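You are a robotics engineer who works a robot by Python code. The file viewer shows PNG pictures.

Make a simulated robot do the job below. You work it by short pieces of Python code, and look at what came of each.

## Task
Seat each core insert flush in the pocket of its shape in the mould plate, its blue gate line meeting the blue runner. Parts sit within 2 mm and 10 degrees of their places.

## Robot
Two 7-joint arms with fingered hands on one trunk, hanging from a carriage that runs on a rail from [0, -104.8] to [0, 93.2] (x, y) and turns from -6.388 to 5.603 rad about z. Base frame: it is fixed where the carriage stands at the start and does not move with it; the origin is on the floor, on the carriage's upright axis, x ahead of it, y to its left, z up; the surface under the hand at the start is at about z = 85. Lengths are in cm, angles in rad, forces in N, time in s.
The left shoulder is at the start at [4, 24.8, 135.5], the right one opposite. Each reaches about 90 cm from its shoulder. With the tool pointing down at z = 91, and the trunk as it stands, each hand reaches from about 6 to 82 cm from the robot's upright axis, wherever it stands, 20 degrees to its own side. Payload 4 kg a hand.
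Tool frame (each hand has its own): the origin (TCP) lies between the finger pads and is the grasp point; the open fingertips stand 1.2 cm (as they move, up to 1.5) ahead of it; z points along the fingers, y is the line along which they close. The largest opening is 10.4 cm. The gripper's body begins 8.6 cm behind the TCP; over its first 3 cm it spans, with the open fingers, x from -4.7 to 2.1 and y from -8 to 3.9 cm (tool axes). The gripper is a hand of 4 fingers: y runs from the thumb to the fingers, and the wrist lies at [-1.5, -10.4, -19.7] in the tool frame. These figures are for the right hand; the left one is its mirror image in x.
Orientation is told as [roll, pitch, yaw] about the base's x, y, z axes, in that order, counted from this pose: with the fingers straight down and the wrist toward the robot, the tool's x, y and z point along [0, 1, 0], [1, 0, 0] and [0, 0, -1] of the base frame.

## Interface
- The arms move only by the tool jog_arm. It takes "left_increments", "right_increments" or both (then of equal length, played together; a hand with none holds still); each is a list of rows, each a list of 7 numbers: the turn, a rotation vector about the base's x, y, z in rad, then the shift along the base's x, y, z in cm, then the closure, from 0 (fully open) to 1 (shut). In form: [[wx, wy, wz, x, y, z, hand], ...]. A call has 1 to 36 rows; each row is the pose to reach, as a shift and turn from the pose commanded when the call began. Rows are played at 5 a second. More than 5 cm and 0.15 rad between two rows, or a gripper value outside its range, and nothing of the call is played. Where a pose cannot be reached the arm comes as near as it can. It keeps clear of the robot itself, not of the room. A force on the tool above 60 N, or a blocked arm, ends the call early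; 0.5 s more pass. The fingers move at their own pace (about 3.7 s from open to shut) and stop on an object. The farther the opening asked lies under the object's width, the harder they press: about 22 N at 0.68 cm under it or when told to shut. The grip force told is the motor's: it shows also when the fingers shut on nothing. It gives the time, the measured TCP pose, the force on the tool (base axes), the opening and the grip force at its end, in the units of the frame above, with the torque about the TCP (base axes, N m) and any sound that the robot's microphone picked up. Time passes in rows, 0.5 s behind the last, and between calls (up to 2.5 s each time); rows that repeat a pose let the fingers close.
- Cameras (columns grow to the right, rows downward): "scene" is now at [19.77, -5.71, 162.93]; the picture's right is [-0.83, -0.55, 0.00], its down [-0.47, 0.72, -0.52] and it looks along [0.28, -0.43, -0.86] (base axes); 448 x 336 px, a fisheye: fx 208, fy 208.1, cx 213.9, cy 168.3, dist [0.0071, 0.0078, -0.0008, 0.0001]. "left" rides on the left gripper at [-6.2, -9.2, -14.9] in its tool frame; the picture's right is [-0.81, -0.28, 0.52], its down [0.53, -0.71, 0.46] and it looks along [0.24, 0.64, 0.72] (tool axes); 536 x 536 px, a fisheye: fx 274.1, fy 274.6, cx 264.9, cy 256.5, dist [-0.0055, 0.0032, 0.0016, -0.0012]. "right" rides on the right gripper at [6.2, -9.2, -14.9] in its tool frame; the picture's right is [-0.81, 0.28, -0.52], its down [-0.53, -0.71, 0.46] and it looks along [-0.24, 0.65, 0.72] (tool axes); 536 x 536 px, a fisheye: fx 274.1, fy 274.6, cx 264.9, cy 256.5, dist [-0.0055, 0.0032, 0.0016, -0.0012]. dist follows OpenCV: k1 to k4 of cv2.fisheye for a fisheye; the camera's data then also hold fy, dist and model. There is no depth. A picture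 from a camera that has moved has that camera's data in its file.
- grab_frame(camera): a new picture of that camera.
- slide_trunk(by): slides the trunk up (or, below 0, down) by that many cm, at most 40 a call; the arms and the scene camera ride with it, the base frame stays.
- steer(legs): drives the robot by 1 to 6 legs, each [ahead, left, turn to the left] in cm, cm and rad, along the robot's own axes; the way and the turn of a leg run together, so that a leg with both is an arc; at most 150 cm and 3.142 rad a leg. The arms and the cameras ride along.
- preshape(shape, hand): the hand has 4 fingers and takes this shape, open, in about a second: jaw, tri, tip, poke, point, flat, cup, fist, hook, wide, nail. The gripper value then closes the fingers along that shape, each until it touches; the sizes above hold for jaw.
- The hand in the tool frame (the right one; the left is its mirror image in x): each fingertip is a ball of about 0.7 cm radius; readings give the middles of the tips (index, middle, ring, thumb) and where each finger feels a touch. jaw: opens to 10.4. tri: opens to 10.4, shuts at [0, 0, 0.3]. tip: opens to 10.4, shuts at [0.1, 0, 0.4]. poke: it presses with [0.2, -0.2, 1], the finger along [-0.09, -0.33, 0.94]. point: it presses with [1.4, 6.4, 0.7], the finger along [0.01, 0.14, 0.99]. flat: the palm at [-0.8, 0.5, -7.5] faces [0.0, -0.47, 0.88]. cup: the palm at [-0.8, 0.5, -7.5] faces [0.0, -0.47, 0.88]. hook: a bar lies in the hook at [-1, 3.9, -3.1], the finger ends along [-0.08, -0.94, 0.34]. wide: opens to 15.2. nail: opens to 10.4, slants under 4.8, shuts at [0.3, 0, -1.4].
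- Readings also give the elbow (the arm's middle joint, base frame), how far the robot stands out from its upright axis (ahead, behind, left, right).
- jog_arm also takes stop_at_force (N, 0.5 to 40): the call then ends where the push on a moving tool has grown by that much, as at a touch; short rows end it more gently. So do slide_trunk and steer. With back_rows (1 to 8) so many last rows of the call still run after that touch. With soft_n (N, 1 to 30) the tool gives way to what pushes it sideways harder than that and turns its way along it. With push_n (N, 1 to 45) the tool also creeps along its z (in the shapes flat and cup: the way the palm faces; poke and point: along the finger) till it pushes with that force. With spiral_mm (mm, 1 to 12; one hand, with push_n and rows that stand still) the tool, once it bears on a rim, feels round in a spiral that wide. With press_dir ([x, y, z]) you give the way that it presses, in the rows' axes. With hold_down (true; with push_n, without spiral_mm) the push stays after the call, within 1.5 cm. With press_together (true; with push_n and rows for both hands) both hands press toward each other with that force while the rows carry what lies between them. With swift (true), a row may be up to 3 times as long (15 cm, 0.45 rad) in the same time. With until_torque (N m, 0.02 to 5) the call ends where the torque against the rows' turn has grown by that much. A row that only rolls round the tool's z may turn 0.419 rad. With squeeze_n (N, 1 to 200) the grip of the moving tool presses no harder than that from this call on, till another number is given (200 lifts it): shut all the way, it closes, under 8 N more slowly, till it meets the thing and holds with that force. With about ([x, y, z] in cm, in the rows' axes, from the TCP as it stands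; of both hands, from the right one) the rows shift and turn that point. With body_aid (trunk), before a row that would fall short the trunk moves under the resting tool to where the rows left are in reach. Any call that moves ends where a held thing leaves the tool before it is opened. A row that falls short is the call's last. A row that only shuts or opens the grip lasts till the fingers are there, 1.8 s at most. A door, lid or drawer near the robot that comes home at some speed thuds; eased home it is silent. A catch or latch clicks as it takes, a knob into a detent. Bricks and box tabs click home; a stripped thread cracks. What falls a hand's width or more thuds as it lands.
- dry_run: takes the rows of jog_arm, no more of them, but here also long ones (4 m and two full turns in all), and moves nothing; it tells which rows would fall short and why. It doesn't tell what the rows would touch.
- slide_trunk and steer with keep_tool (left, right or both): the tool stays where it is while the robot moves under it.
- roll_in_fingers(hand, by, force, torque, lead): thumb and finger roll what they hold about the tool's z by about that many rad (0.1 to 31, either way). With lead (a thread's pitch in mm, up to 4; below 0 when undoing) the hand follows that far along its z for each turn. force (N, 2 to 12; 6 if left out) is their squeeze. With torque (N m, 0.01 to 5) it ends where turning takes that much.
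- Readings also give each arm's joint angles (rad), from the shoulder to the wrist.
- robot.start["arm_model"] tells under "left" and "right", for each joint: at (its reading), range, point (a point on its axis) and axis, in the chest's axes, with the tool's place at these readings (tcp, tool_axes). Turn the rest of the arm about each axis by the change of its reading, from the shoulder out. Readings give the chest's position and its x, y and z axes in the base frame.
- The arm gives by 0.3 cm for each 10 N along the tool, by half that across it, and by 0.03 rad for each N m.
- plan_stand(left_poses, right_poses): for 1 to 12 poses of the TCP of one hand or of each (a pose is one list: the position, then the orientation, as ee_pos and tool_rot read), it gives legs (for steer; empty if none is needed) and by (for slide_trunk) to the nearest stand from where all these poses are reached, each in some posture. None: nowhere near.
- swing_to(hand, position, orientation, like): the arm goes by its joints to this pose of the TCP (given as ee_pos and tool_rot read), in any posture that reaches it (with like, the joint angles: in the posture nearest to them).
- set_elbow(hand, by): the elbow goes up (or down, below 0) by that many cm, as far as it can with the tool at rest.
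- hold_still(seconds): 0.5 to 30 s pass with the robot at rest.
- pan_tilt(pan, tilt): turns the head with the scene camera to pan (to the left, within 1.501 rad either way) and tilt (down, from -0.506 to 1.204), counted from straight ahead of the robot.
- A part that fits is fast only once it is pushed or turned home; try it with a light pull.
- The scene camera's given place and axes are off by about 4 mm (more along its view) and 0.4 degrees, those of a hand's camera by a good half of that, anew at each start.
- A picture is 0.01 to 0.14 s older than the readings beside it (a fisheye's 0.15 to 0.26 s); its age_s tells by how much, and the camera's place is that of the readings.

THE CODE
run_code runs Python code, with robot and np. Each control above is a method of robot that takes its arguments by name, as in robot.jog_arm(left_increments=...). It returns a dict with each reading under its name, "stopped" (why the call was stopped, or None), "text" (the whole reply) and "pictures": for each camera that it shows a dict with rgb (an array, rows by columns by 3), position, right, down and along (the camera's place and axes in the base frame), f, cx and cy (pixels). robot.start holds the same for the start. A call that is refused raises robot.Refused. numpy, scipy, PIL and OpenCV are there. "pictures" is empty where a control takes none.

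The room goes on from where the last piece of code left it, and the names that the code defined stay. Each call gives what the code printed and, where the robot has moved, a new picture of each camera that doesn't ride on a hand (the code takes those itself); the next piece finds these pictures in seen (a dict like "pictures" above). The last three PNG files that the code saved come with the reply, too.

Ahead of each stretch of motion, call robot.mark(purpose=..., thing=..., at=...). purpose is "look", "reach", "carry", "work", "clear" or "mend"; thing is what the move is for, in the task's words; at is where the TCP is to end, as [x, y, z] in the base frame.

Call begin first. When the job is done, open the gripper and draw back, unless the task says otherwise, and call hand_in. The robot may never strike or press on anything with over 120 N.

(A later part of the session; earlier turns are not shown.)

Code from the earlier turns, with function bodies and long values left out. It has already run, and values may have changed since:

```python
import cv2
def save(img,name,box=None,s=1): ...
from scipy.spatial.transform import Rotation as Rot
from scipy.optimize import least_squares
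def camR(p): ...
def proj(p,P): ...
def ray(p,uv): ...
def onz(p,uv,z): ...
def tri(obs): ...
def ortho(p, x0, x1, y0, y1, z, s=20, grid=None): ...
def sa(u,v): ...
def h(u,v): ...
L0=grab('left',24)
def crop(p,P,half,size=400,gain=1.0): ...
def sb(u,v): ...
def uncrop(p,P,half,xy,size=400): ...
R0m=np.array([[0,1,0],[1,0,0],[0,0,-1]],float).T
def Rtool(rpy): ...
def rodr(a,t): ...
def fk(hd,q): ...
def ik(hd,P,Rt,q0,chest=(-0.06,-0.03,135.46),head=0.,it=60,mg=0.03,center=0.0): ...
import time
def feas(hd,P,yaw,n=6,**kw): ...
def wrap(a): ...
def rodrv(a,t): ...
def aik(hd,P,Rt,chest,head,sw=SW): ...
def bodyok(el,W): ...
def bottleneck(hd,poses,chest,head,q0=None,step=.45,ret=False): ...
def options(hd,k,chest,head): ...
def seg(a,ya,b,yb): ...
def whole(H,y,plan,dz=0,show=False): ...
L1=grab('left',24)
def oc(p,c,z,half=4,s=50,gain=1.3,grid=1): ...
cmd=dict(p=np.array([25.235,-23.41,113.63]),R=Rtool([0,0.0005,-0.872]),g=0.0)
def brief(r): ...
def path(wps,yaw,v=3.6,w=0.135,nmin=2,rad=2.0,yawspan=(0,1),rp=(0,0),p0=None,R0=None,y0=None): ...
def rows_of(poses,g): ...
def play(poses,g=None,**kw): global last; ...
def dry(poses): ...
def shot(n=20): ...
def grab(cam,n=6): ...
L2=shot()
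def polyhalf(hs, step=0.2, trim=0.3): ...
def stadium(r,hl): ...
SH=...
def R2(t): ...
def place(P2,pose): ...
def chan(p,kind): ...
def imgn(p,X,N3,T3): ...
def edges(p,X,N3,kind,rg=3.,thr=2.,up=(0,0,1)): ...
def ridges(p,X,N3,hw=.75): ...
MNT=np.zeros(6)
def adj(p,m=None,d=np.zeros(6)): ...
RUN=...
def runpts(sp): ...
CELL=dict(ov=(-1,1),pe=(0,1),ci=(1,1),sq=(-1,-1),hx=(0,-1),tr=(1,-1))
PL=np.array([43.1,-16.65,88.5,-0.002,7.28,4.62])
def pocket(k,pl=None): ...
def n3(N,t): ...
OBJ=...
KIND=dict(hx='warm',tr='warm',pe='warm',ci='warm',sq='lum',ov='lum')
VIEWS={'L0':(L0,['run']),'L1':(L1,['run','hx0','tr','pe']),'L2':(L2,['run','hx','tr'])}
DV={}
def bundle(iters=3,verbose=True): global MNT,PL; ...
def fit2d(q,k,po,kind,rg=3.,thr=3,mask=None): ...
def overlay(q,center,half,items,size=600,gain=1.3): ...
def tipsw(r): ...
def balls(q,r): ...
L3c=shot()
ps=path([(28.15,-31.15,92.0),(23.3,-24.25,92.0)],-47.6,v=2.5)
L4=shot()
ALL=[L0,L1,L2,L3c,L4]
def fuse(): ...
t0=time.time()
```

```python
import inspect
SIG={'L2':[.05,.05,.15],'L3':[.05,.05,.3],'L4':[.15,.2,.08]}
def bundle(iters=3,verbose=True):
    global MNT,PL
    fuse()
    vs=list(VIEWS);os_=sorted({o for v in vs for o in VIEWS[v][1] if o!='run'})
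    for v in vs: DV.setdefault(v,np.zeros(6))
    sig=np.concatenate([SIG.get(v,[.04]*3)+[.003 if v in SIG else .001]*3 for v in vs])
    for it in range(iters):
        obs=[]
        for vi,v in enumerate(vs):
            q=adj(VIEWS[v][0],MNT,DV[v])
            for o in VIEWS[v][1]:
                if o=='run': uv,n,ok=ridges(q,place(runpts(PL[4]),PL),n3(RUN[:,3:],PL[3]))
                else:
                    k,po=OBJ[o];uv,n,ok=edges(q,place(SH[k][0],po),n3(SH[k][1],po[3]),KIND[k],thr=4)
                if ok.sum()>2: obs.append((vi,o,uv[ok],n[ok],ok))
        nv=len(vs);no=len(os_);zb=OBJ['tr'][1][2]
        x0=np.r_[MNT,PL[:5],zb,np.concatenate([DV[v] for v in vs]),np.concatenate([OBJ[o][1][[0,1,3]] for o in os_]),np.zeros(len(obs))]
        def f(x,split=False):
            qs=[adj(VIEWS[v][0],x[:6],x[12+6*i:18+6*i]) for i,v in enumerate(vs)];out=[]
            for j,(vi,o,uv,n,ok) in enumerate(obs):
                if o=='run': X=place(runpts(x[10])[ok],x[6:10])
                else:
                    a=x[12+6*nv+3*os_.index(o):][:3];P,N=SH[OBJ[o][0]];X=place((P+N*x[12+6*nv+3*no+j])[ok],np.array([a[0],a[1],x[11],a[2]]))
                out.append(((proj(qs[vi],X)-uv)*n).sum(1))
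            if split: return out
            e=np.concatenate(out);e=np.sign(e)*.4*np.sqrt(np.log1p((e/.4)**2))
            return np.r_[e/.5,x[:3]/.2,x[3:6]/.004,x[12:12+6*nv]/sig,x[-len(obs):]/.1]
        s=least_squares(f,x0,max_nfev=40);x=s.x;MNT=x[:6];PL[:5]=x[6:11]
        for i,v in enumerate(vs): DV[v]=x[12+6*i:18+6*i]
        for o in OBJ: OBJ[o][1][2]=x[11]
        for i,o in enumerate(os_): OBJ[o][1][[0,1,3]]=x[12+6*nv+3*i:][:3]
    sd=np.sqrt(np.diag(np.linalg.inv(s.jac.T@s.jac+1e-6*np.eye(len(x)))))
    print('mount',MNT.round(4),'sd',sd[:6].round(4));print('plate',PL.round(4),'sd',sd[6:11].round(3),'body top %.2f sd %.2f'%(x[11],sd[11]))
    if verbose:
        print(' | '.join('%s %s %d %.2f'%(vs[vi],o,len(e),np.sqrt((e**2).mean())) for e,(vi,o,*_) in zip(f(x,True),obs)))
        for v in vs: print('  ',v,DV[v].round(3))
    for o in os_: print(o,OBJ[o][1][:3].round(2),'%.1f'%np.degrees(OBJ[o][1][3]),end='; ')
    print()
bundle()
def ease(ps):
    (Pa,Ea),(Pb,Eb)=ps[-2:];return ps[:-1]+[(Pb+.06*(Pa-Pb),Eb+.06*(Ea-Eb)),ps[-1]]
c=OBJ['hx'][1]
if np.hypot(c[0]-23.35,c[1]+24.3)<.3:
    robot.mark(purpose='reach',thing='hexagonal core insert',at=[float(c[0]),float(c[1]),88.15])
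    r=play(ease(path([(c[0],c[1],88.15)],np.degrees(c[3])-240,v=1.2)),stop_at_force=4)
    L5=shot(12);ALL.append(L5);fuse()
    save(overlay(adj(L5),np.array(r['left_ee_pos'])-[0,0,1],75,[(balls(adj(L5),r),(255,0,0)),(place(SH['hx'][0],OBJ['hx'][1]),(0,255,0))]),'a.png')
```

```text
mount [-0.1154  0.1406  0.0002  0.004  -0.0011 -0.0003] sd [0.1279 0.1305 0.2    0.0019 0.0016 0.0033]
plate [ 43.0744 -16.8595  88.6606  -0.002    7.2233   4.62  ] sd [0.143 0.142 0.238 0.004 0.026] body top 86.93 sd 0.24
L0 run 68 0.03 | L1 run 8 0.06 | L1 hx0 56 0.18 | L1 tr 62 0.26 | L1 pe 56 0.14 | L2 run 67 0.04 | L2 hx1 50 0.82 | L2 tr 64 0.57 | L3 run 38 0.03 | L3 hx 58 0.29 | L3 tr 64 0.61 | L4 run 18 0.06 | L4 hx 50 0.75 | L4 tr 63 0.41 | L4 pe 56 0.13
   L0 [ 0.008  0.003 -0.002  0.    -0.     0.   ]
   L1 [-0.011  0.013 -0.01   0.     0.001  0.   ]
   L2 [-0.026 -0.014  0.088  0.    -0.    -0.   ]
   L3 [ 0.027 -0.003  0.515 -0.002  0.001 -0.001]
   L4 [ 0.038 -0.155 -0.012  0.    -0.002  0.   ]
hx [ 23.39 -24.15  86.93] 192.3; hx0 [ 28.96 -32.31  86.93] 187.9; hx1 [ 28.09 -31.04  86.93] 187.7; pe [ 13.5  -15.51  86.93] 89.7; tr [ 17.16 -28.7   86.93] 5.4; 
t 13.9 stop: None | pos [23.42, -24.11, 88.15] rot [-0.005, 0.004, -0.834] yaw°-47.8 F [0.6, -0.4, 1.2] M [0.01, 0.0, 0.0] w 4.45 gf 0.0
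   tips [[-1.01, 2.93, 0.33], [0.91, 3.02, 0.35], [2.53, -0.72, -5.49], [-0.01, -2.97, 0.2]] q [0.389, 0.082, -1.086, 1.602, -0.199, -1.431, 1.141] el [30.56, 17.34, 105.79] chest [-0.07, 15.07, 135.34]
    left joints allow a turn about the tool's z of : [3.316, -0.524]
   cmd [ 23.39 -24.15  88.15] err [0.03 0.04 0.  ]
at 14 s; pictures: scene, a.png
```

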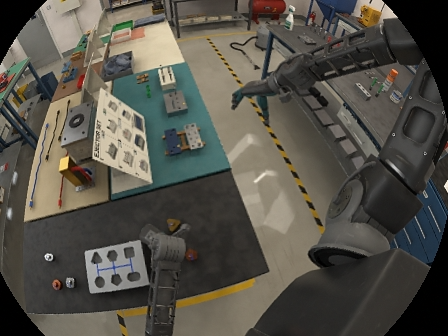

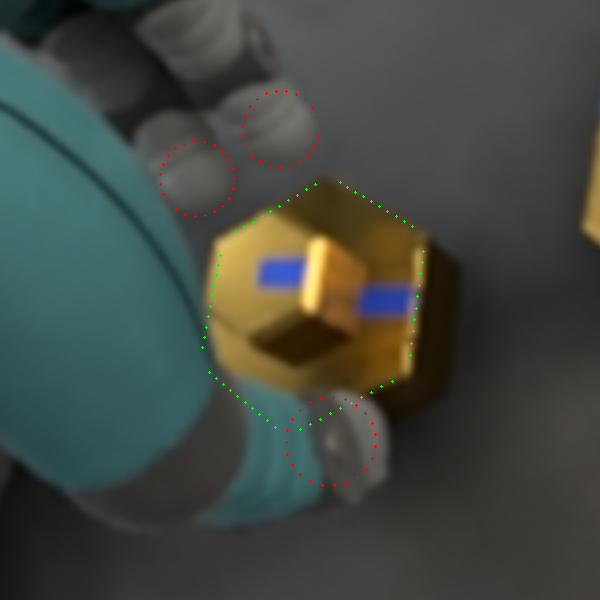

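```python
def here(n=1): 
    e=Rot.from_matrix(cmd['R']@R0m.T).as_euler('xyz');e[2]=cmd['yaw'];return [(cmd['p'].copy(),e)]*n
r=play(here(2),[.8,1.0],squeeze_n=14)
L6=shot(12);ALL.append(L6);fuse()
save(overlay(adj(L6),np.array(r['left_ee_pos'])-[0,0,1],75,[(balls(adj(L6),r),(255,0,0)),(place(SH['hx'][0],OBJ['hx'][1]),(0,255,0))],size=800),'a.png')
pk={k:tuple(pocket(k)[:2]) for k in CELL}
dry(path([(23.4,-24.15,96),pk['hx']+(96,),pk['hx']+(90,)],-150,yawspan=(.1,.9)))
```

```text
t 15.2 stop: None | pos [23.37, -24.1, 88.16] rot [-0.006, 0.004, -0.834] yaw°-47.8 F [-1.4, 0.2, 0.1] M [0.02, 0.03, -0.01] w 2.23 gf 11.0
   tips [[-0.86, 1.74, 0.28], [0.87, 1.71, 0.35], [2.51, -0.64, -6.14], [-0.01, -1.51, 0.23]] q [0.387, 0.082, -1.086, 1.602, -0.199, -1.431, 1.143] el [30.56, 17.34, 105.79] chest [-0.08, 15.07, 135.34]
    left_mean force : [-0.24, 0.29, 0.04]
    left_touch : [[-0.63, 1.16, 0.3], [0.7, 1.23, 0.27], None, [-0.03, -0.97, 0.23]]
    right_mean force : [-0.09, -0.27, 0.09]
    left joints allow a turn about the tool's z of : [3.316, -0.524]
   cmd [ 23.39 -24.15  88.15] err [-0.02  0.05  0.01]
every row is in reach
at 15 s; pictures: scene, a.png
```

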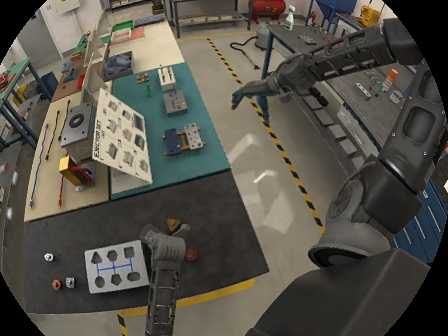

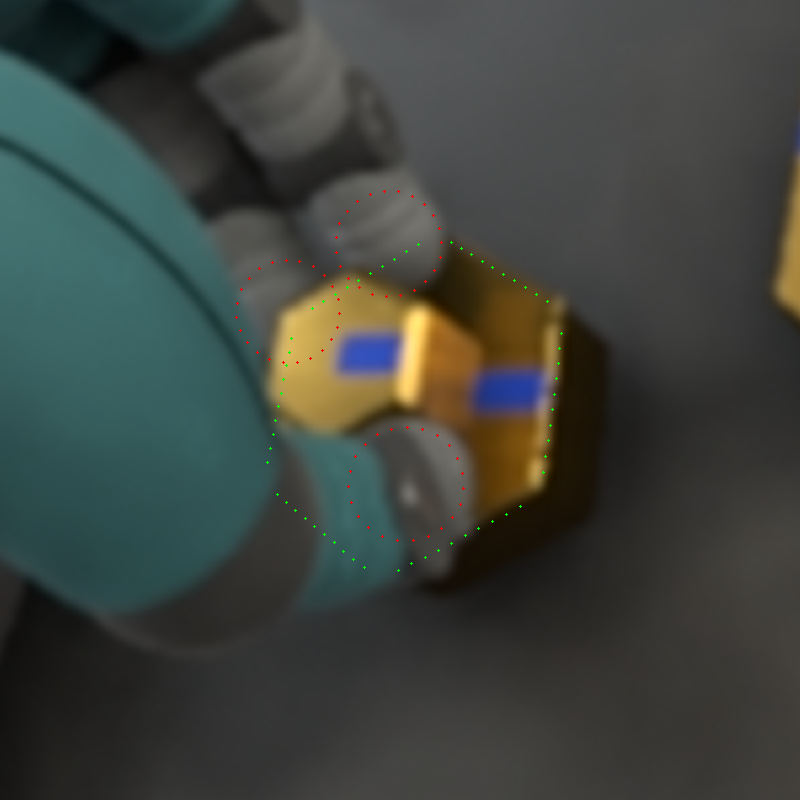

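```python
def tcp_for(k,yaw,off):
    return pocket(k)[:2]-(Rtool([0,0,np.radians(yaw)])@np.r_[off,0])[:2]
t=tcp_for('hx',-150.1,[0,.1])+[0,.08]
robot.mark(purpose='carry',thing='hexagonal core insert',at=[float(t[0]),float(t[1]),89.9])
r=play(ease(path([(23.39,-24.15,95.5),(t[0],t[1],95.5),(t[0],t[1],92.9)],-150.1,v=2.8,rad=3,yawspan=(.08,.92))))
L7=shot(16);ALL.append(L7);fuse()
save(L7['rgb'],'a.png',None,2)
save(np.hstack([overlay(adj(L),L['T']-[0,0,1],75,[(place(SH['hx'][0],pocket('hx')),(0,255,0))],size=700) for L in(L6,L7)]),'b.png')
```

```text
t 19.2 stop: None | pos [43.05, -21.31, 93.05] rot [-0.003, 0.002, -2.62] yaw°-150.1 F [-0.1, -0.1, -2.6] M [0.02, 0.01, -0.03] w 1.49 gf 13.9
   tips [[-0.96, 1.42, 0.41], [0.84, 1.7, 0.39], [2.49, -0.55, -6.47], [-0.2, -1.3, 0.2]] q [0.85, 0.436, -0.979, 1.176, 1.513, -1.3, -1.292] el [45.73, 16.87, 116.64] chest [-0.08, 15.07, 135.33]
    left_touch : [[-0.57, 1.09, 0.42], [0.75, 1.35, 0.4], None, [0.02, -0.78, 0.36]]
    left joints allow a turn about the tool's z of : [1.222, -3.316]
   cmd [ 43.15 -21.35  92.9 ] err [-0.1   0.04  0.15]
at 19 s; pictures: scene, a.png, b.png
```

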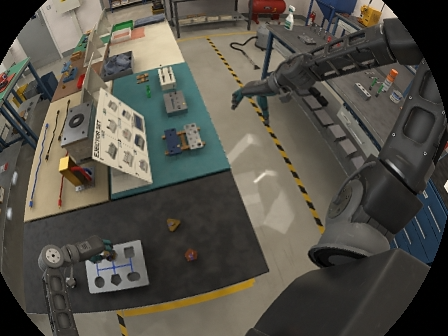

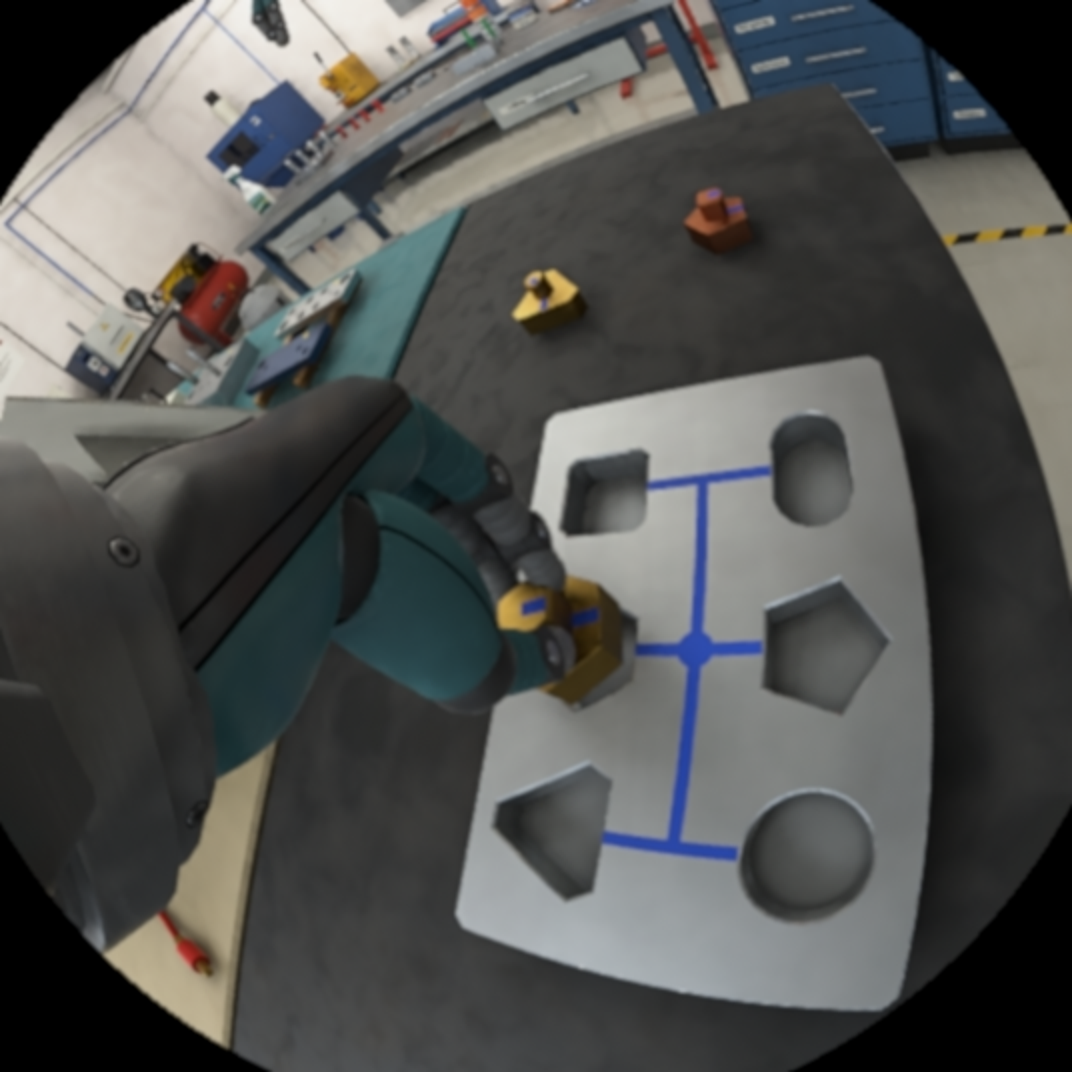

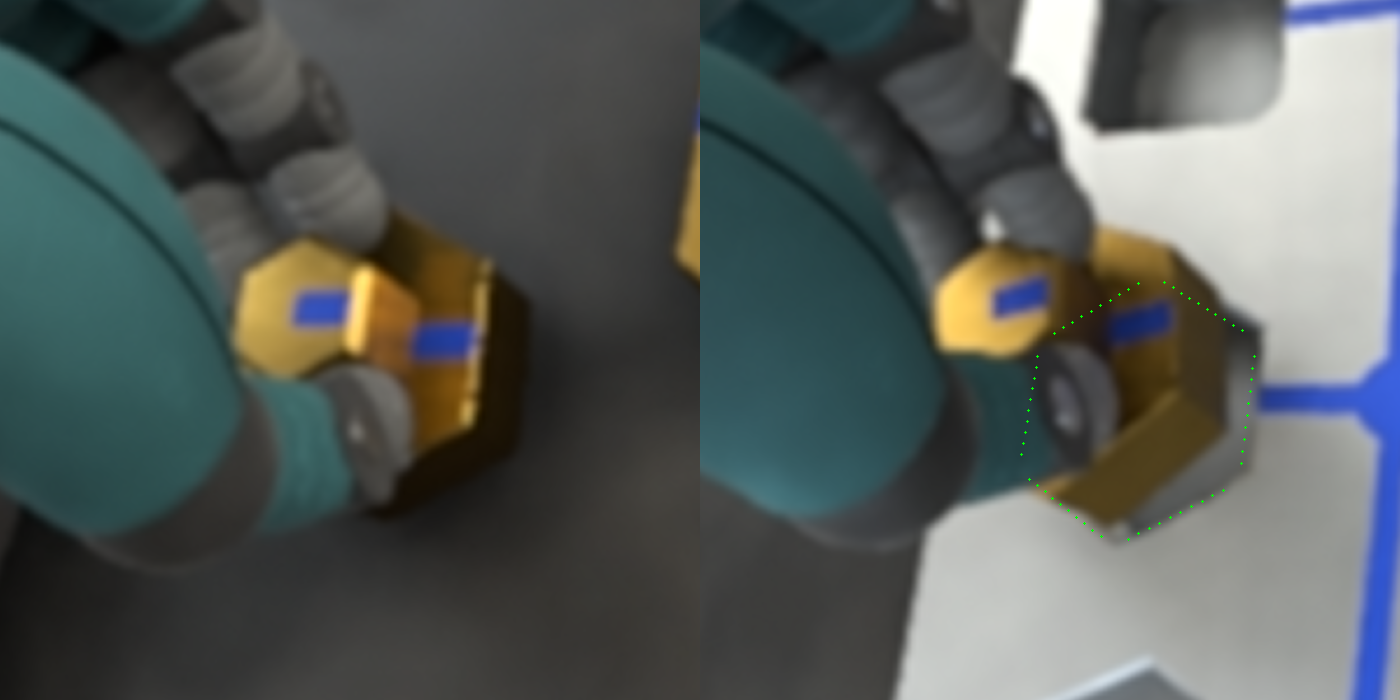

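```python
VIEWS['L5']=(L5,['run','tr','pe']);VIEWS['L6']=(L6,['run','tr','pe']);VIEWS['L7']=(L7,['run'])
bundle()
q=adj(L7,MNT,DV['L7'])
for k in CELL:
    po,g,n,e=fit2d(q,k,pocket(k),'dark');print(k,(po-pocket(k)).round(3),'grow %.3f'%g,n,round(e,2))
def zoom(p,u0,v0,half=45,size=900,gam=.7):
    s=size/(2*half);M=np.array([[s,0,size/2-s*u0],[0,s,size/2-s*v0]])
    im=cv2.warpAffine(np.asarray(p['rgb']).astype(np.float32),M,(size,size),flags=cv2.INTER_CUBIC)
    return (np.clip(im/255,0,1)**gam*255).astype(np.uint8)
save(np.hstack([zoom(L6,283,317),zoom(L7,283,317)]),'a.png')
save(np.hstack([oc(adj(L3c,MNT,DV['L3']),OBJ['hx'][1],z,3,100,1.5) for z in(OBJ['hx'][1][2],OBJ['hx'][1][2]+1.9)]),'b.png')
```

```text
mount [-0.0919  0.0383  0.0062  0.0038 -0.0011 -0.0002] sd [0.0544 0.0598 0.1999 0.0016 0.0013 0.0019]
plate [ 43.0027 -16.8187  88.6707  -0.0017   7.2124   4.62  ] sd [0.036 0.036 0.206 0.002 0.015] body top 86.91 sd 0.21
L0 run 68 0.04 | L1 run 8 0.16 | L1 hx0 56 0.18 | L1 tr 62 0.26 | L1 pe 56 0.14 | L2 run 67 0.04 | L2 hx1 50 0.82 | L2 tr 64 0.57 | L3 run 38 0.03 | L3 hx 58 0.29 | L3 tr 64 0.61 | L4 run 18 0.07 | L4 hx 50 0.74 | L4 tr 63 0.40 | L4 pe 56 0.13 | L5 tr 63 0.40 | L5 pe 56 0.15 | L6 tr 63 0.46 | L6 pe 56 0.14 | L7 run 63 0.07
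   L0 [ 0.015  0.012 -0.008  0.    -0.     0.   ]
   L1 [ 0.001  0.015 -0.028  0.     0.001  0.   ]
   L2 [-0.02  -0.016  0.079  0.    -0.    -0.   ]
   L3 [ 0.036 -0.006  0.513 -0.002  0.    -0.001]
   L4 [ 0.064 -0.159 -0.021  0.    -0.002  0.   ]
   L5 [-0.031 -0.003  0.05  -0.     0.    -0.   ]
   L6 [-0.007 -0.001 -0.045 -0.     0.     0.   ]
   L7 [ 0.007 -0.003  0.022 -0.    -0.    -0.   ]
hx [ 23.37 -24.08  86.91] 192.3; hx0 [ 28.93 -32.25  86.91] 187.9; hx1 [ 28.06 -30.97  86.91] 187.8; pe [ 13.48 -15.44  86.91] 89.7; tr [ 17.13 -28.62  86.91] 5.3; 
ov [ 0.099 -0.036  0.     0.016] grow 0.061 65 0.33
pe [ 0.061 -0.016  0.    -0.005] grow -0.001 60 0.25
ci [ 0.021 -0.005  0.    -0.   ] grow 0.056 45 0.3
sq [0.07  0.043 0.    0.001] grow 0.038 55 0.35
hx [0.059 0.083 0.    0.035] grow 0.081 39 0.81
tr [ 0.049  0.078  0.    -0.009] grow 0.098 63 0.45
at 19 s; pictures: a.png, b.png
```

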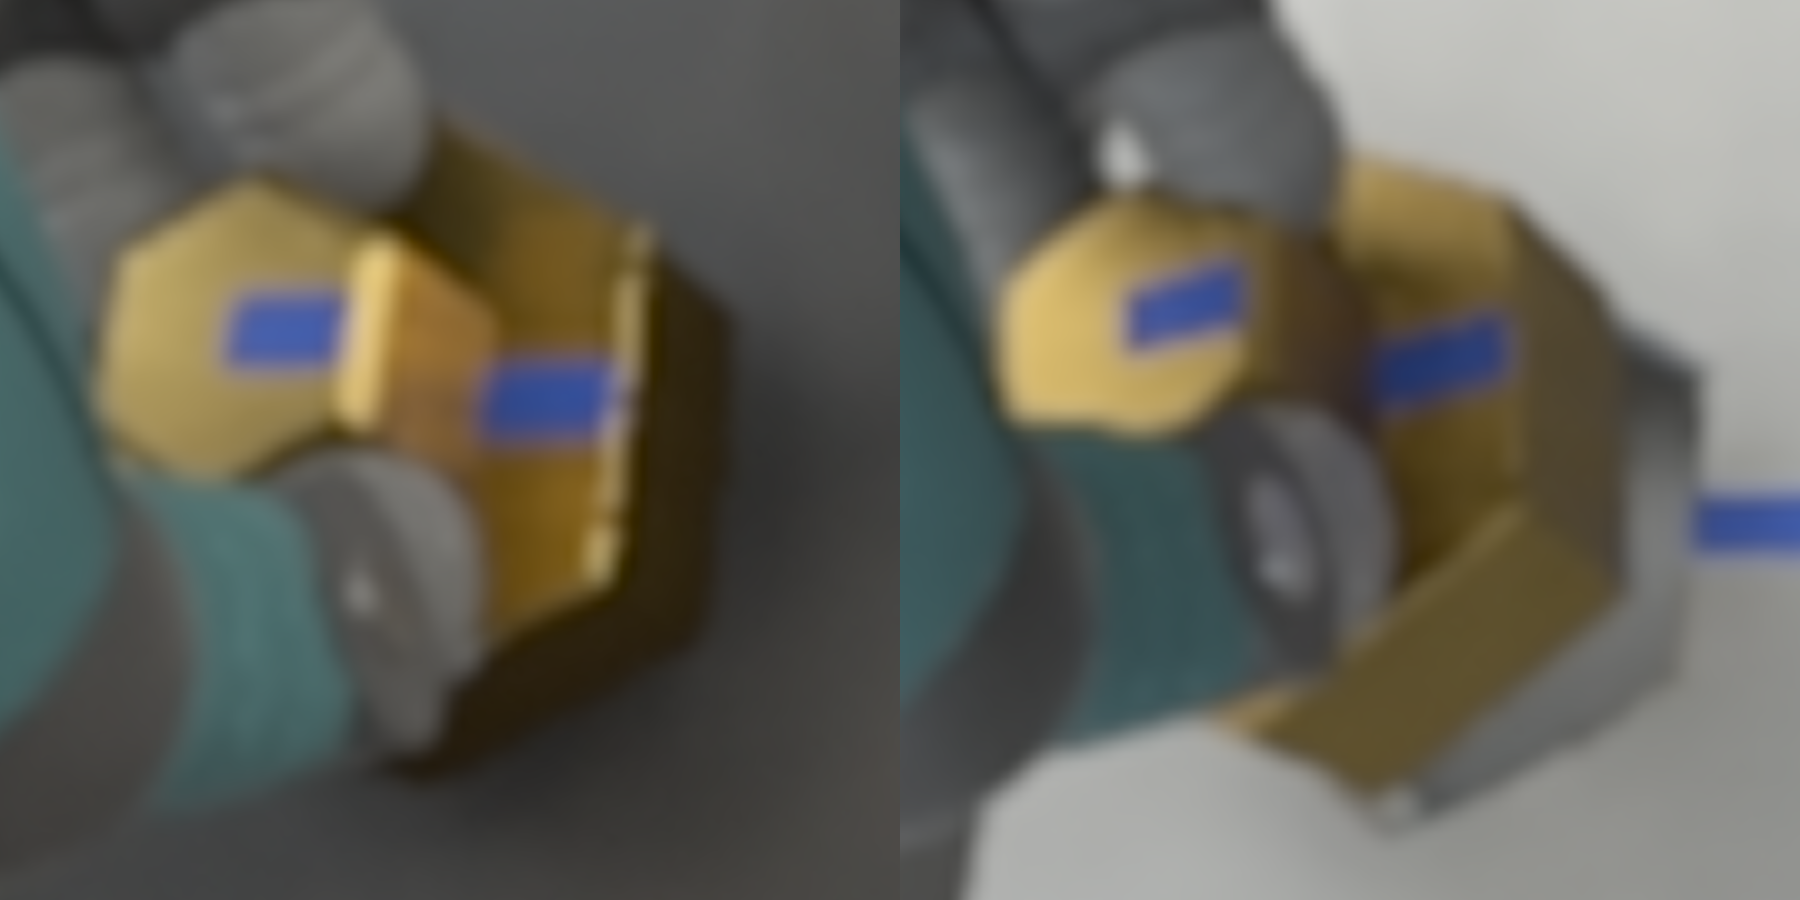

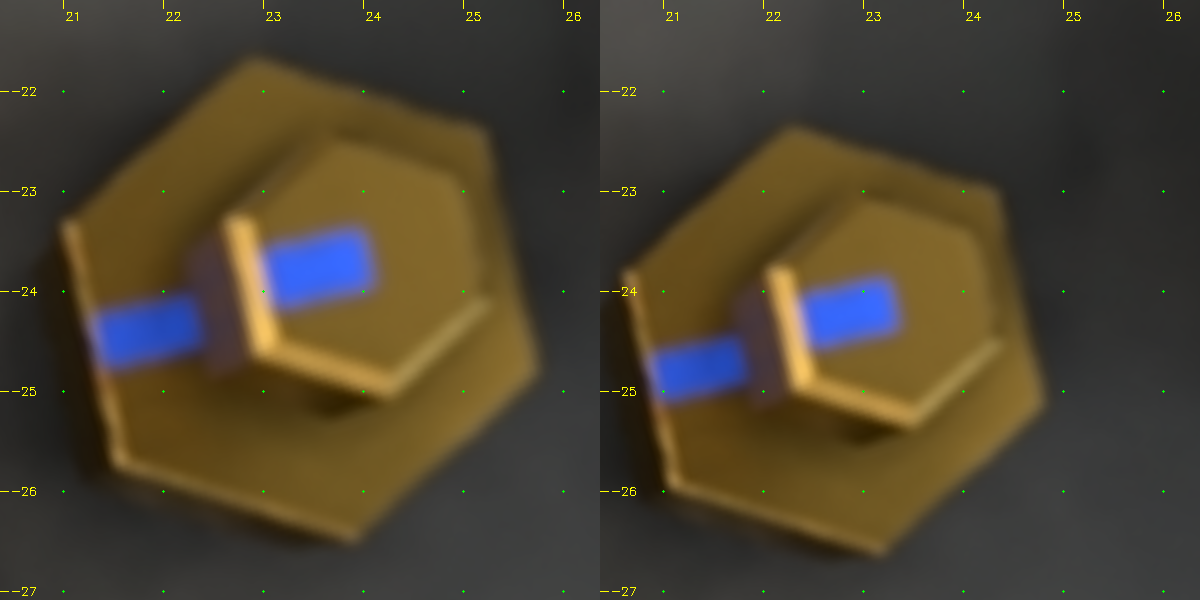

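```python
PL[5]=4.575
def zuv(pts,u0=283,v0=317,s=10,c=450): return (np.array(pts,float)-c)/s+[u0,v0]
def blob(p,uv,rad=11):
    I=chan(p,'blue');I=cv2.resize(I[int(uv[1])-15:int(uv[1])+16,int(uv[0])-15:int(uv[0])+16],None,fx=5,fy=5,interpolation=cv2.INTER_CUBIC)
    yy,xx=np.mgrid[:I.shape[0],:I.shape[1]];U=(xx-2)/5+int(uv[0])-15;V=(yy-2)/5+int(uv[1])-15;d=np.hypot(U-uv[0],V-uv[1])
    top=I[d<4].max();bg=np.median(I[(d>7)&(d<rad)]);m=((I>max((top+bg)/2,top*.3))&(d<rad)).astype(np.uint8)
    n,lab=cv2.connectedComponents(m);m=lab==lab.ravel()[np.where(d<4,I,-999).argmax()];return np.array([U[m].mean(),V[m].mean()])
def T6(x,M): return M@Rot.from_euler('ZYX',[0,x[4],x[3]]).as_matrix().dot(rodr([0,0,1],x[5])).T+x[:3]
def pnp(q,M,uv,w,x0,sig):
    f=lambda x:np.r_[((proj(q,T6(x,M))-uv)*w[:,None]).ravel(),(x-x0)/sig]
    s=least_squares(f,x0);return s.x,proj(q,T6(s.x,M))-uv,np.sqrt(np.diag(np.linalg.inv(s.jac.T@s.jac)))
def show6(n,x): print(n,x[:3].round(2),'tilt x,y, yaw °',np.degrees(x[3:]).round(1))
def vx(r,a,z): return [r*np.cos(np.radians(a)),r*np.sin(np.radians(a)),z]
Mh=np.array([vx(2.44,30,-.04),vx(2.44,-30,-.04),vx(2.44,30,-1.85),vx(2.44,-30,-1.85),vx(2.44,-90,-1.85),[.48,0,1.85],[1.6,0,0],vx(1.2,90,1.75),vx(1.2,150,1.75),vx(1.2,210,1.75)])
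u6=zuv([(645,228),(607,580),(735,318),(700,640),(415,785),(285,330),(545,400),(255,180),(120,260),(97,410)])
u7=zuv([(612,197),(622,515),(722,325),(722,598),(472,805),(285,308),(543,366),(230,192),(100,295),(103,420)])
for L,u in((L6,u6),(L7,u7)):
    for i in(5,6): b=blob(L,u[i]);print((b-u[i]).round(2),end=' ');u[i]=b
w=np.array([1,1,.8,1,1,3,3,.7,.7,.5])*1.3
q6=adj(L6,MNT,DV['L6']);q7=adj(L7,MNT,DV['L7']);o=OBJ['hx'][1]
x6,e6,sd=pnp(q6,Mh,u6,w,np.r_[o[:3],0,0,o[3]],np.array([.5,.5,.05,.2,.2,.5]));show6('\nL6',x6);print(e6.round(1).tolist(),sd.round(3))
print('in tool',L6['Rt'].T@(x6[:3]-L6['T']-DV['L6'][:3]))
z7=o[2]+q7['position'][2]-q6['position'][2]
x7,e7,sd=pnp(q7,Mh,u7,w,np.r_[43,-21.4,z7,0,0,np.radians(105)],np.array([.5,.5,.08,.2,.2,.5]));show6('L7',x7);print(e7.round(1).tolist(),sd.round(3),z7)
print('in tool',L7['Rt'].T@(x7[:3]-L7['T']-DV['L7'][:3]),'bottom',T6(x7,np.array([[0,0,-1.9]])),'pocket',pocket('hx'))
def wire(k,x,boss=None):
    P=SH[k][0];out=[np.c_[P,np.zeros(len(P))],np.c_[P,np.full(len(P),-1.87)]]
    if boss is not None: out.append(np.c_[boss,np.full(len(boss),1.72)])
    return T6(x,np.vstack(out))
bh=polyhalf([(a,1.1) for a in range(0,360,60)],trim=.05,step=.1)[0]
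save(np.hstack([overlay(q,L['T']-[0,0,1.5],45,[(wire('hx',x,bh),(0,255,0))],size=800) for q,L,x in((q6,L6,x6),(q7,L7,x7))]),'a.png')
```

```text
[0.04 0.09] [ 0.43 -0.1 ] [ 0.17 -0.2 ] [-0.2  -0.39] 
L6 [ 23.48 -24.13  86.89] tilt x,y, yaw ° [ -0.8  -3.6 194.1]
[[-0.6, 0.5], [0.2, -0.1], [-1.1, -0.9], [-0.1, -1.0], [0.1, -0.1], [-0.1, -0.2], [0.4, 0.4], [-0.5, -1.6], [-1.4, -0.7], [-1.7, 1.2]] [0.032 0.026 0.048 0.012 0.013 0.016]
in tool [0.08373511 0.10980672 1.17604255]
L7 [ 43.02 -21.53  91.62] tilt x,y, yaw ° [ -2.5  -3.9 104.8]
[[-0.9, 0.2], [1.3, -0.0], [-3.2, -2.8], [0.1, -0.4], [-0.5, 0.2], [-0.4, -0.3], [0.7, 0.6], [-0.9, -2.2], [-0.9, -1.2], [-1.2, 2.1]] [0.033 0.041 0.073 0.014 0.013 0.017] 91.74790709421167
in tool [0.19615052 0.11144935 1.31512461] bottom [[ 43.14954074 -21.60790242  89.72143616]] pocket [ 42.99514458 -21.39366945  88.6706784    1.56914581]
at 19 s; pictures: a.png
```

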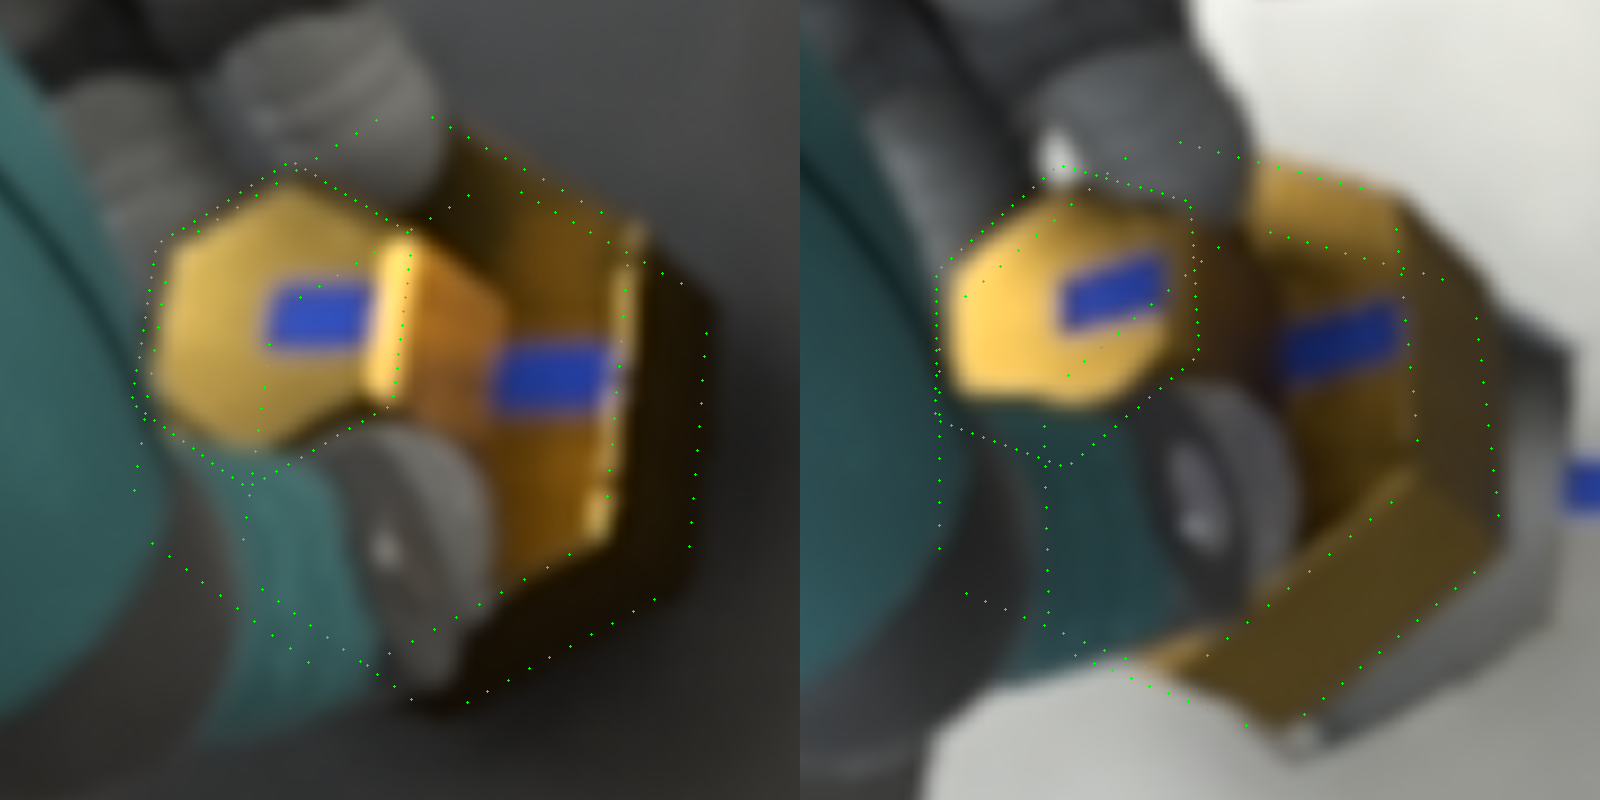

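```python
def V(v): return adj(VIEWS[v][0],MNT,DV[v])
for o,vs,rb,rm in(('tr',('L1','L2','L3','L4','L5','L6'),.35,1.3),('hx',('L3','L4','L5'),.48,1.6),('pe',('L1','L4','L5','L6'),.45,1.5)):
    po=OBJ[o][1];x=np.r_[po[:3],0,0,po[3]]
    for nm,M in(('boss',[rb,0,2.0]),('body',[rm,0,0])):
        X0=T6(x,np.array([M]))[0];X,e=tri([(V(v),blob(V(v),proj(V(v),X0))) for v in vs+(('L7',) if o!='hx' and nm=='boss' else ())])
        print(o,nm,(rodr([0,0,1],-po[3])@(X-po[:3])).round(2),X[2].round(2),np.abs(e).max())
Mh=np.array([vx(2.44,30,-.04),vx(2.44,-30,-.04),vx(2.44,30,-1.97),vx(2.44,-30,-1.97),vx(2.44,-90,-1.97),[.48,0,2.0],[1.6,0,0],vx(1.12,90,2),vx(1.12,150,2),vx(1.12,210,2)])
o=OBJ['hx'][1];w[2]=.3
x6,e6,sd=pnp(q6,Mh,u6,w,np.r_[o[:3],0,0,o[3]],np.array([.5,.5,.05,.2,.2,.5]));show6('L6',x6);print(e6.round(1).tolist())
print('in tool',L6['Rt'].T@(x6[:3]-L6['T']-DV['L6'][:3]))
x7,e7,sd=pnp(q7,Mh,u7,w,np.r_[43,-21.4,z7,0,0,np.radians(105)],np.array([.5,.5,.08,.2,.2,.5]));show6('L7',x7);print(e7.round(1).tolist(),z7)
print('in tool',L7['Rt'].T@(x7[:3]-L7['T']-DV['L7'][:3]),'bottom',T6(x7,np.array([[0,0,-2]])),'pocket',pocket('hx'),L7['T']+DV['L7'][:3])
```

```text
tr boss [0.4  0.02 1.72] 88.63 3.4
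tr body [1.3  0.01 0.25] 87.16 2.1
hx boss [ 0.45 -0.    1.68] 88.59 0.2
hx body [1.58 0.   0.06] 86.97 0.2
pe boss [0.56 0.02 1.81] 88.72 1.8
pe body [ 0.97 -0.    0.87] 87.78 0.2
L6 [ 23.51 -24.12  86.89] tilt x,y, yaw ° [ -1.3  -7.  195.2]
[[-0.9, 0.5], [0.7, -0.2], [-2.3, -0.9], [-0.5, -1.4], [-0.1, -0.4], [-0.0, -0.2], [0.4, 0.4], [-1.9, -1.2], [-2.3, -0.7], [-2.0, 0.5]]
in tool [0.11754639 0.12425491 1.17600772]
L7 [ 43.03 -21.56  91.66] tilt x,y, yaw ° [ -7.   -1.6 106.1]
[[-1.8, -0.2], [2.0, -0.0], [-5.3, -3.5], [-0.6, -1.1], [-0.6, -0.4], [-0.1, -0.1], [0.5, 0.5], [-2.4, -2.1], [-1.8, -1.6], [-1.3, 1.3]] 91.74790709421167
in tool [0.22556891 0.12109526 1.27342374] bottom [[ 43.08143296 -21.79795074  89.67223228]] pocket [ 42.99514458 -21.39366945  88.6706784    1.56914581] [ 43.01930648 -21.3051627   92.93120369]
at 19 s; pictures: none, as the robot has not moved
```

```python
for hb in(1.8,1.95):
    Mh=np.array([vx(2.44,30,-.06),vx(2.44,-30,-.06),vx(2.44,30,-hb),vx(2.44,-30,-hb),vx(2.44,-90,-hb),[.46,0,1.61],[1.58,0,0],vx(1.12,90,1.6),vx(1.12,150,1.6),vx(1.12,210,1.6)])
    x6,e6,sd=pnp(q6,Mh,u6,w,np.r_[o[:2],86.97,0,0,o[3]],np.array([.5,.5,.04,.2,.2,.5]));show6('L6',x6);print(e6.round(1).tolist())
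    print('in tool',L6['Rt'].T@(x6[:3]-L6['T']-DV['L6'][:3]))
    x7,e7,sd=pnp(q7,Mh,u7,w,np.r_[43,-21.4,z7+.06,0,0,np.radians(105)],np.array([.5,.5,.06,.2,.2,.5]));show6('L7',x7);print(e7.round(1).tolist(),z7+.06)
    print('in tool',L7['Rt'].T@(x7[:3]-L7['T']-DV['L7'][:3]),'bottom',T6(x7,np.array([[0,0,-2]])),'pocket',pocket('hx'))
save(np.hstack([overlay(q,L['T']-[0,0,1.5],45,[(T6(x,Mh),(0,255,0)),(onz(q,u,80),(255,0,0))],size=800) for q,L,x,u in((q6,L6,x6,u6),(q7,L7,x7,u7))]),'a.png')
```

```text
L6 [ 23.4  -24.15  86.98] tilt x,y, yaw ° [ -0.3   0.1 192.9]
[[-0.2, 0.3], [-0.5, -0.2], [0.3, -0.8], [0.3, -0.6], [0.4, 0.2], [0.1, -0.0], [-0.1, 0.1], [-0.0, -0.6], [0.3, -0.3], [-0.3, 0.3]]
in tool [0.02052292 0.0718199  1.08903016]
L7 [ 43.04 -21.44  91.78] tilt x,y, yaw ° [  0.1  -5.4 104.1]
[[-0.6, -0.3], [0.7, -0.4], [-2.4, -2.9], [0.3, -0.3], [-0.8, 0.4], [-0.2, 0.0], [0.2, 0.1], [-0.3, -1.3], [0.5, -1.1], [-0.3, 1.0]] 91.80790709421167
in tool [0.1307039  0.05214456 1.15105946] bottom [[ 43.22822757 -21.43798971  89.78861023]] pocket [ 42.99514458 -21.39366945  88.6706784    1.56914581]
L6 [ 23.43 -24.16  86.98] tilt x,y, yaw ° [ -0.5  -1.  192.6]
[[-0.3, 0.3], [-0.7, -0.2], [0.5, -0.3], [0.6, -0.4], [0.7, 0.1], [0.2, -0.0], [-0.3, 0.1], [0.0, -0.7], [0.2, -0.5], [-0.3, 0.1]]
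in tool [0.0328443  0.09681598 1.08531078]
L7 [ 43.01 -21.46  91.78] tilt x,y, yaw ° [ -0.9  -4.6 103.5]
[[-0.7, -0.4], [0.6, -0.2], [-2.0, -2.5], [0.6, 0.1], [-0.5, 0.4], [-0.1, 0.1], [0.1, 0.1], [-0.3, -1.5], [0.4, -1.4], [-0.4, 0.8]] 91.80790709421167
in tool [0.13675957 0.08644153 1.14865252] bottom [[ 43.17164258 -21.49428094  89.78857994]] pocket [ 42.99514458 -21.39366945  88.6706784    1.56914581]
at 19 s; pictures: a.png
```

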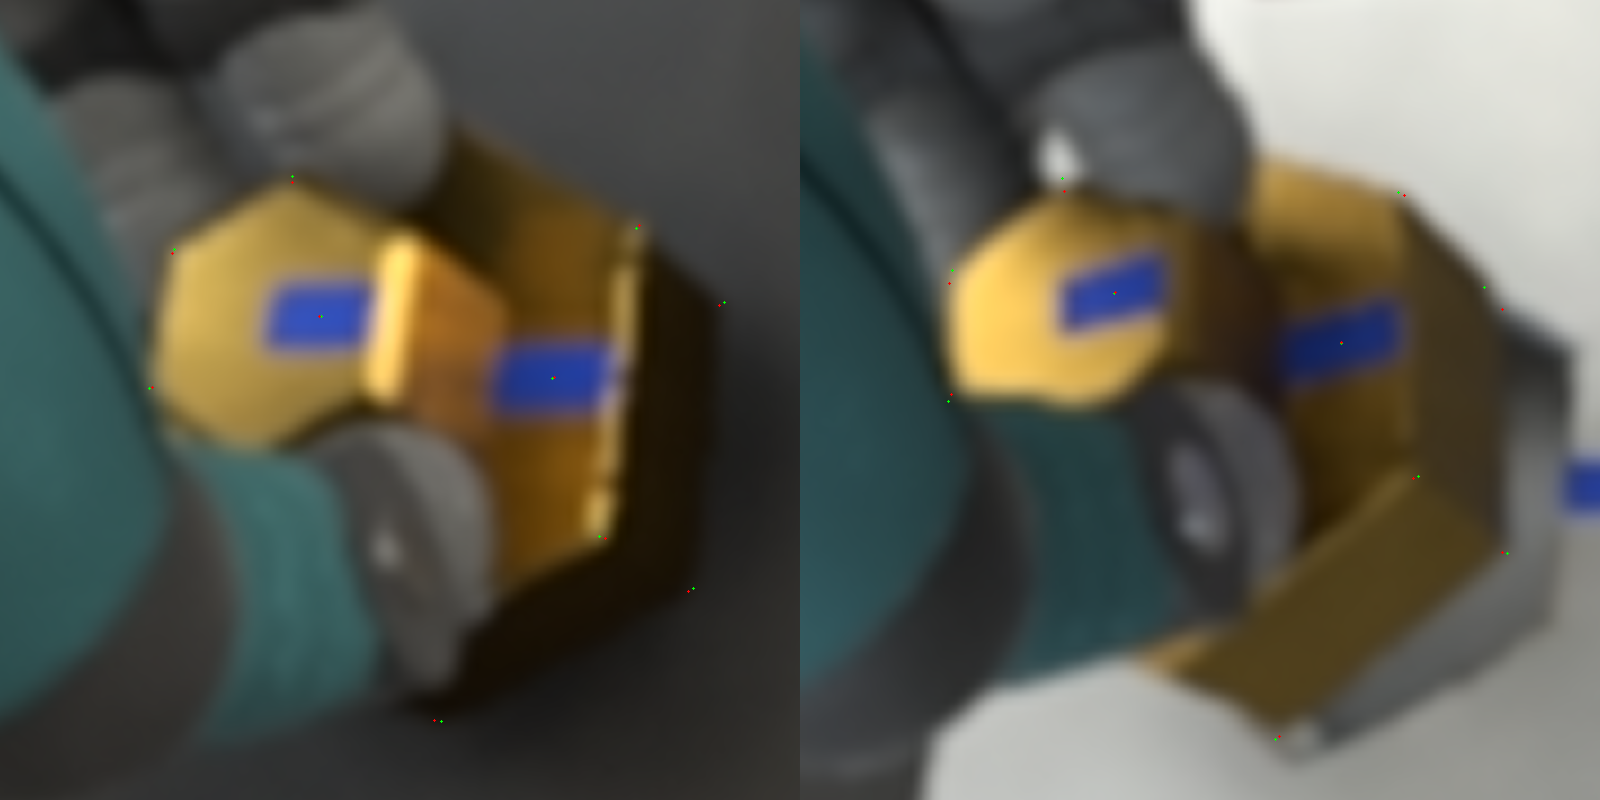

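```python
Mh[2:5,2]=-1.8
def R6(x): return Rot.from_euler('ZYX',[0,x[4],x[3]]).as_matrix()@rodr([0,0,1],x[5])
def align(k,x,T,gap,thick=2.0,pl=None):
    """commanded pose that puts the held insert (pose x, seen with the TCP at T) level, 'gap' over its pocket"""
    po=pocket(k,pl);dR=rodr([0,0,1],po[3])@R6(x).T;tgt=np.r_[po[:2],po[2]+gap+thick]
    P=cmd['p']+(tgt+dR@(T-x[:3])-T);E=Rot.from_matrix(dR@cmd['R']@R0m.T).as_euler('xyz');E[2]=cmd['yaw']+wrap(E[2]-cmd['yaw'])
    print('shift',(P-cmd['p']).round(2),'to',P.round(2),np.degrees(E).round(1));return P,E
x7=np.array([43.04,-21.44,91.78,0,np.radians(-5.0),np.radians(103.7)])
P,E=align('hx',x7,L7['T']+DV['L7'][:3],.35)
r=play(ease(path([P],np.degrees(E[2]),rp=E[:2],w=.1)))
L8=shot(16);ALL.append(L8);fuse()
def locate(L,name):
    """correct the view's pose on the runner lines"""
    d=np.zeros(6)
    for it in range(3):
        X=place(runpts(PL[4]),PL);uv,n,ok=ridges(adj(L,MNT,d),X,n3(RUN[:,3:],PL[3]))
        f=lambda d:np.r_[((proj(adj(L,MNT,d),X)-uv)*n).sum(1)[ok]/.3,d/np.array([.08,.08,.04,.0015,.0015,.003])]
        d=least_squares(f,d,loss='soft_l1').x
    print('view',name,d.round(3),ok.sum(),'rms %.2f'%(.3*np.sqrt((f(d)[:-6]**2).mean())));DV[name]=d;VIEWS[name]=(L,['run']);return adj(L,MNT,d),L['T']+d[:3]
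q8,T8=locate(L8,'L8')
save(np.hstack([zoom(L7,283,317),zoom(L8,283,317)]),'a.png')
```

```text
shift [ 0.09  0.02 -0.76] to [ 43.24 -21.33  92.14] [  -2.5   -4.3 -163.8]
t 20.5 stop: None | pos [43.15, -21.16, 92.15] rot [-0.043, -0.075, -2.857] yaw°-163.7 F [-0.8, 0.5, -2.7] M [0.01, -0.02, 0.02] w 1.71 gf 14.1
   tips [[-0.94, 1.48, 0.25], [0.93, 1.68, 0.49], [2.49, -0.55, -6.47], [-0.11, -1.36, 0.19]] q [0.922, 0.312, -0.979, 0.897, 1.606, -1.484, -1.609] el [44.57, 12.75, 117.48] chest [-0.14, 15.13, 135.43]
    left_touch : [[-0.5, 0.97, 0.31], [0.8, 1.26, 0.39], None, [-0.03, -0.92, 0.33]]
    left joints allow a turn about the tool's z of : [0.524, -3.665]
   cmd [ 43.24 -21.33  92.14] err [-0.09  0.17  0.01]
view L8 [-0.045 -0.084  0.056 -0.     0.     0.011] 63 rms 0.07
at 21 s; pictures: scene, a.png
```

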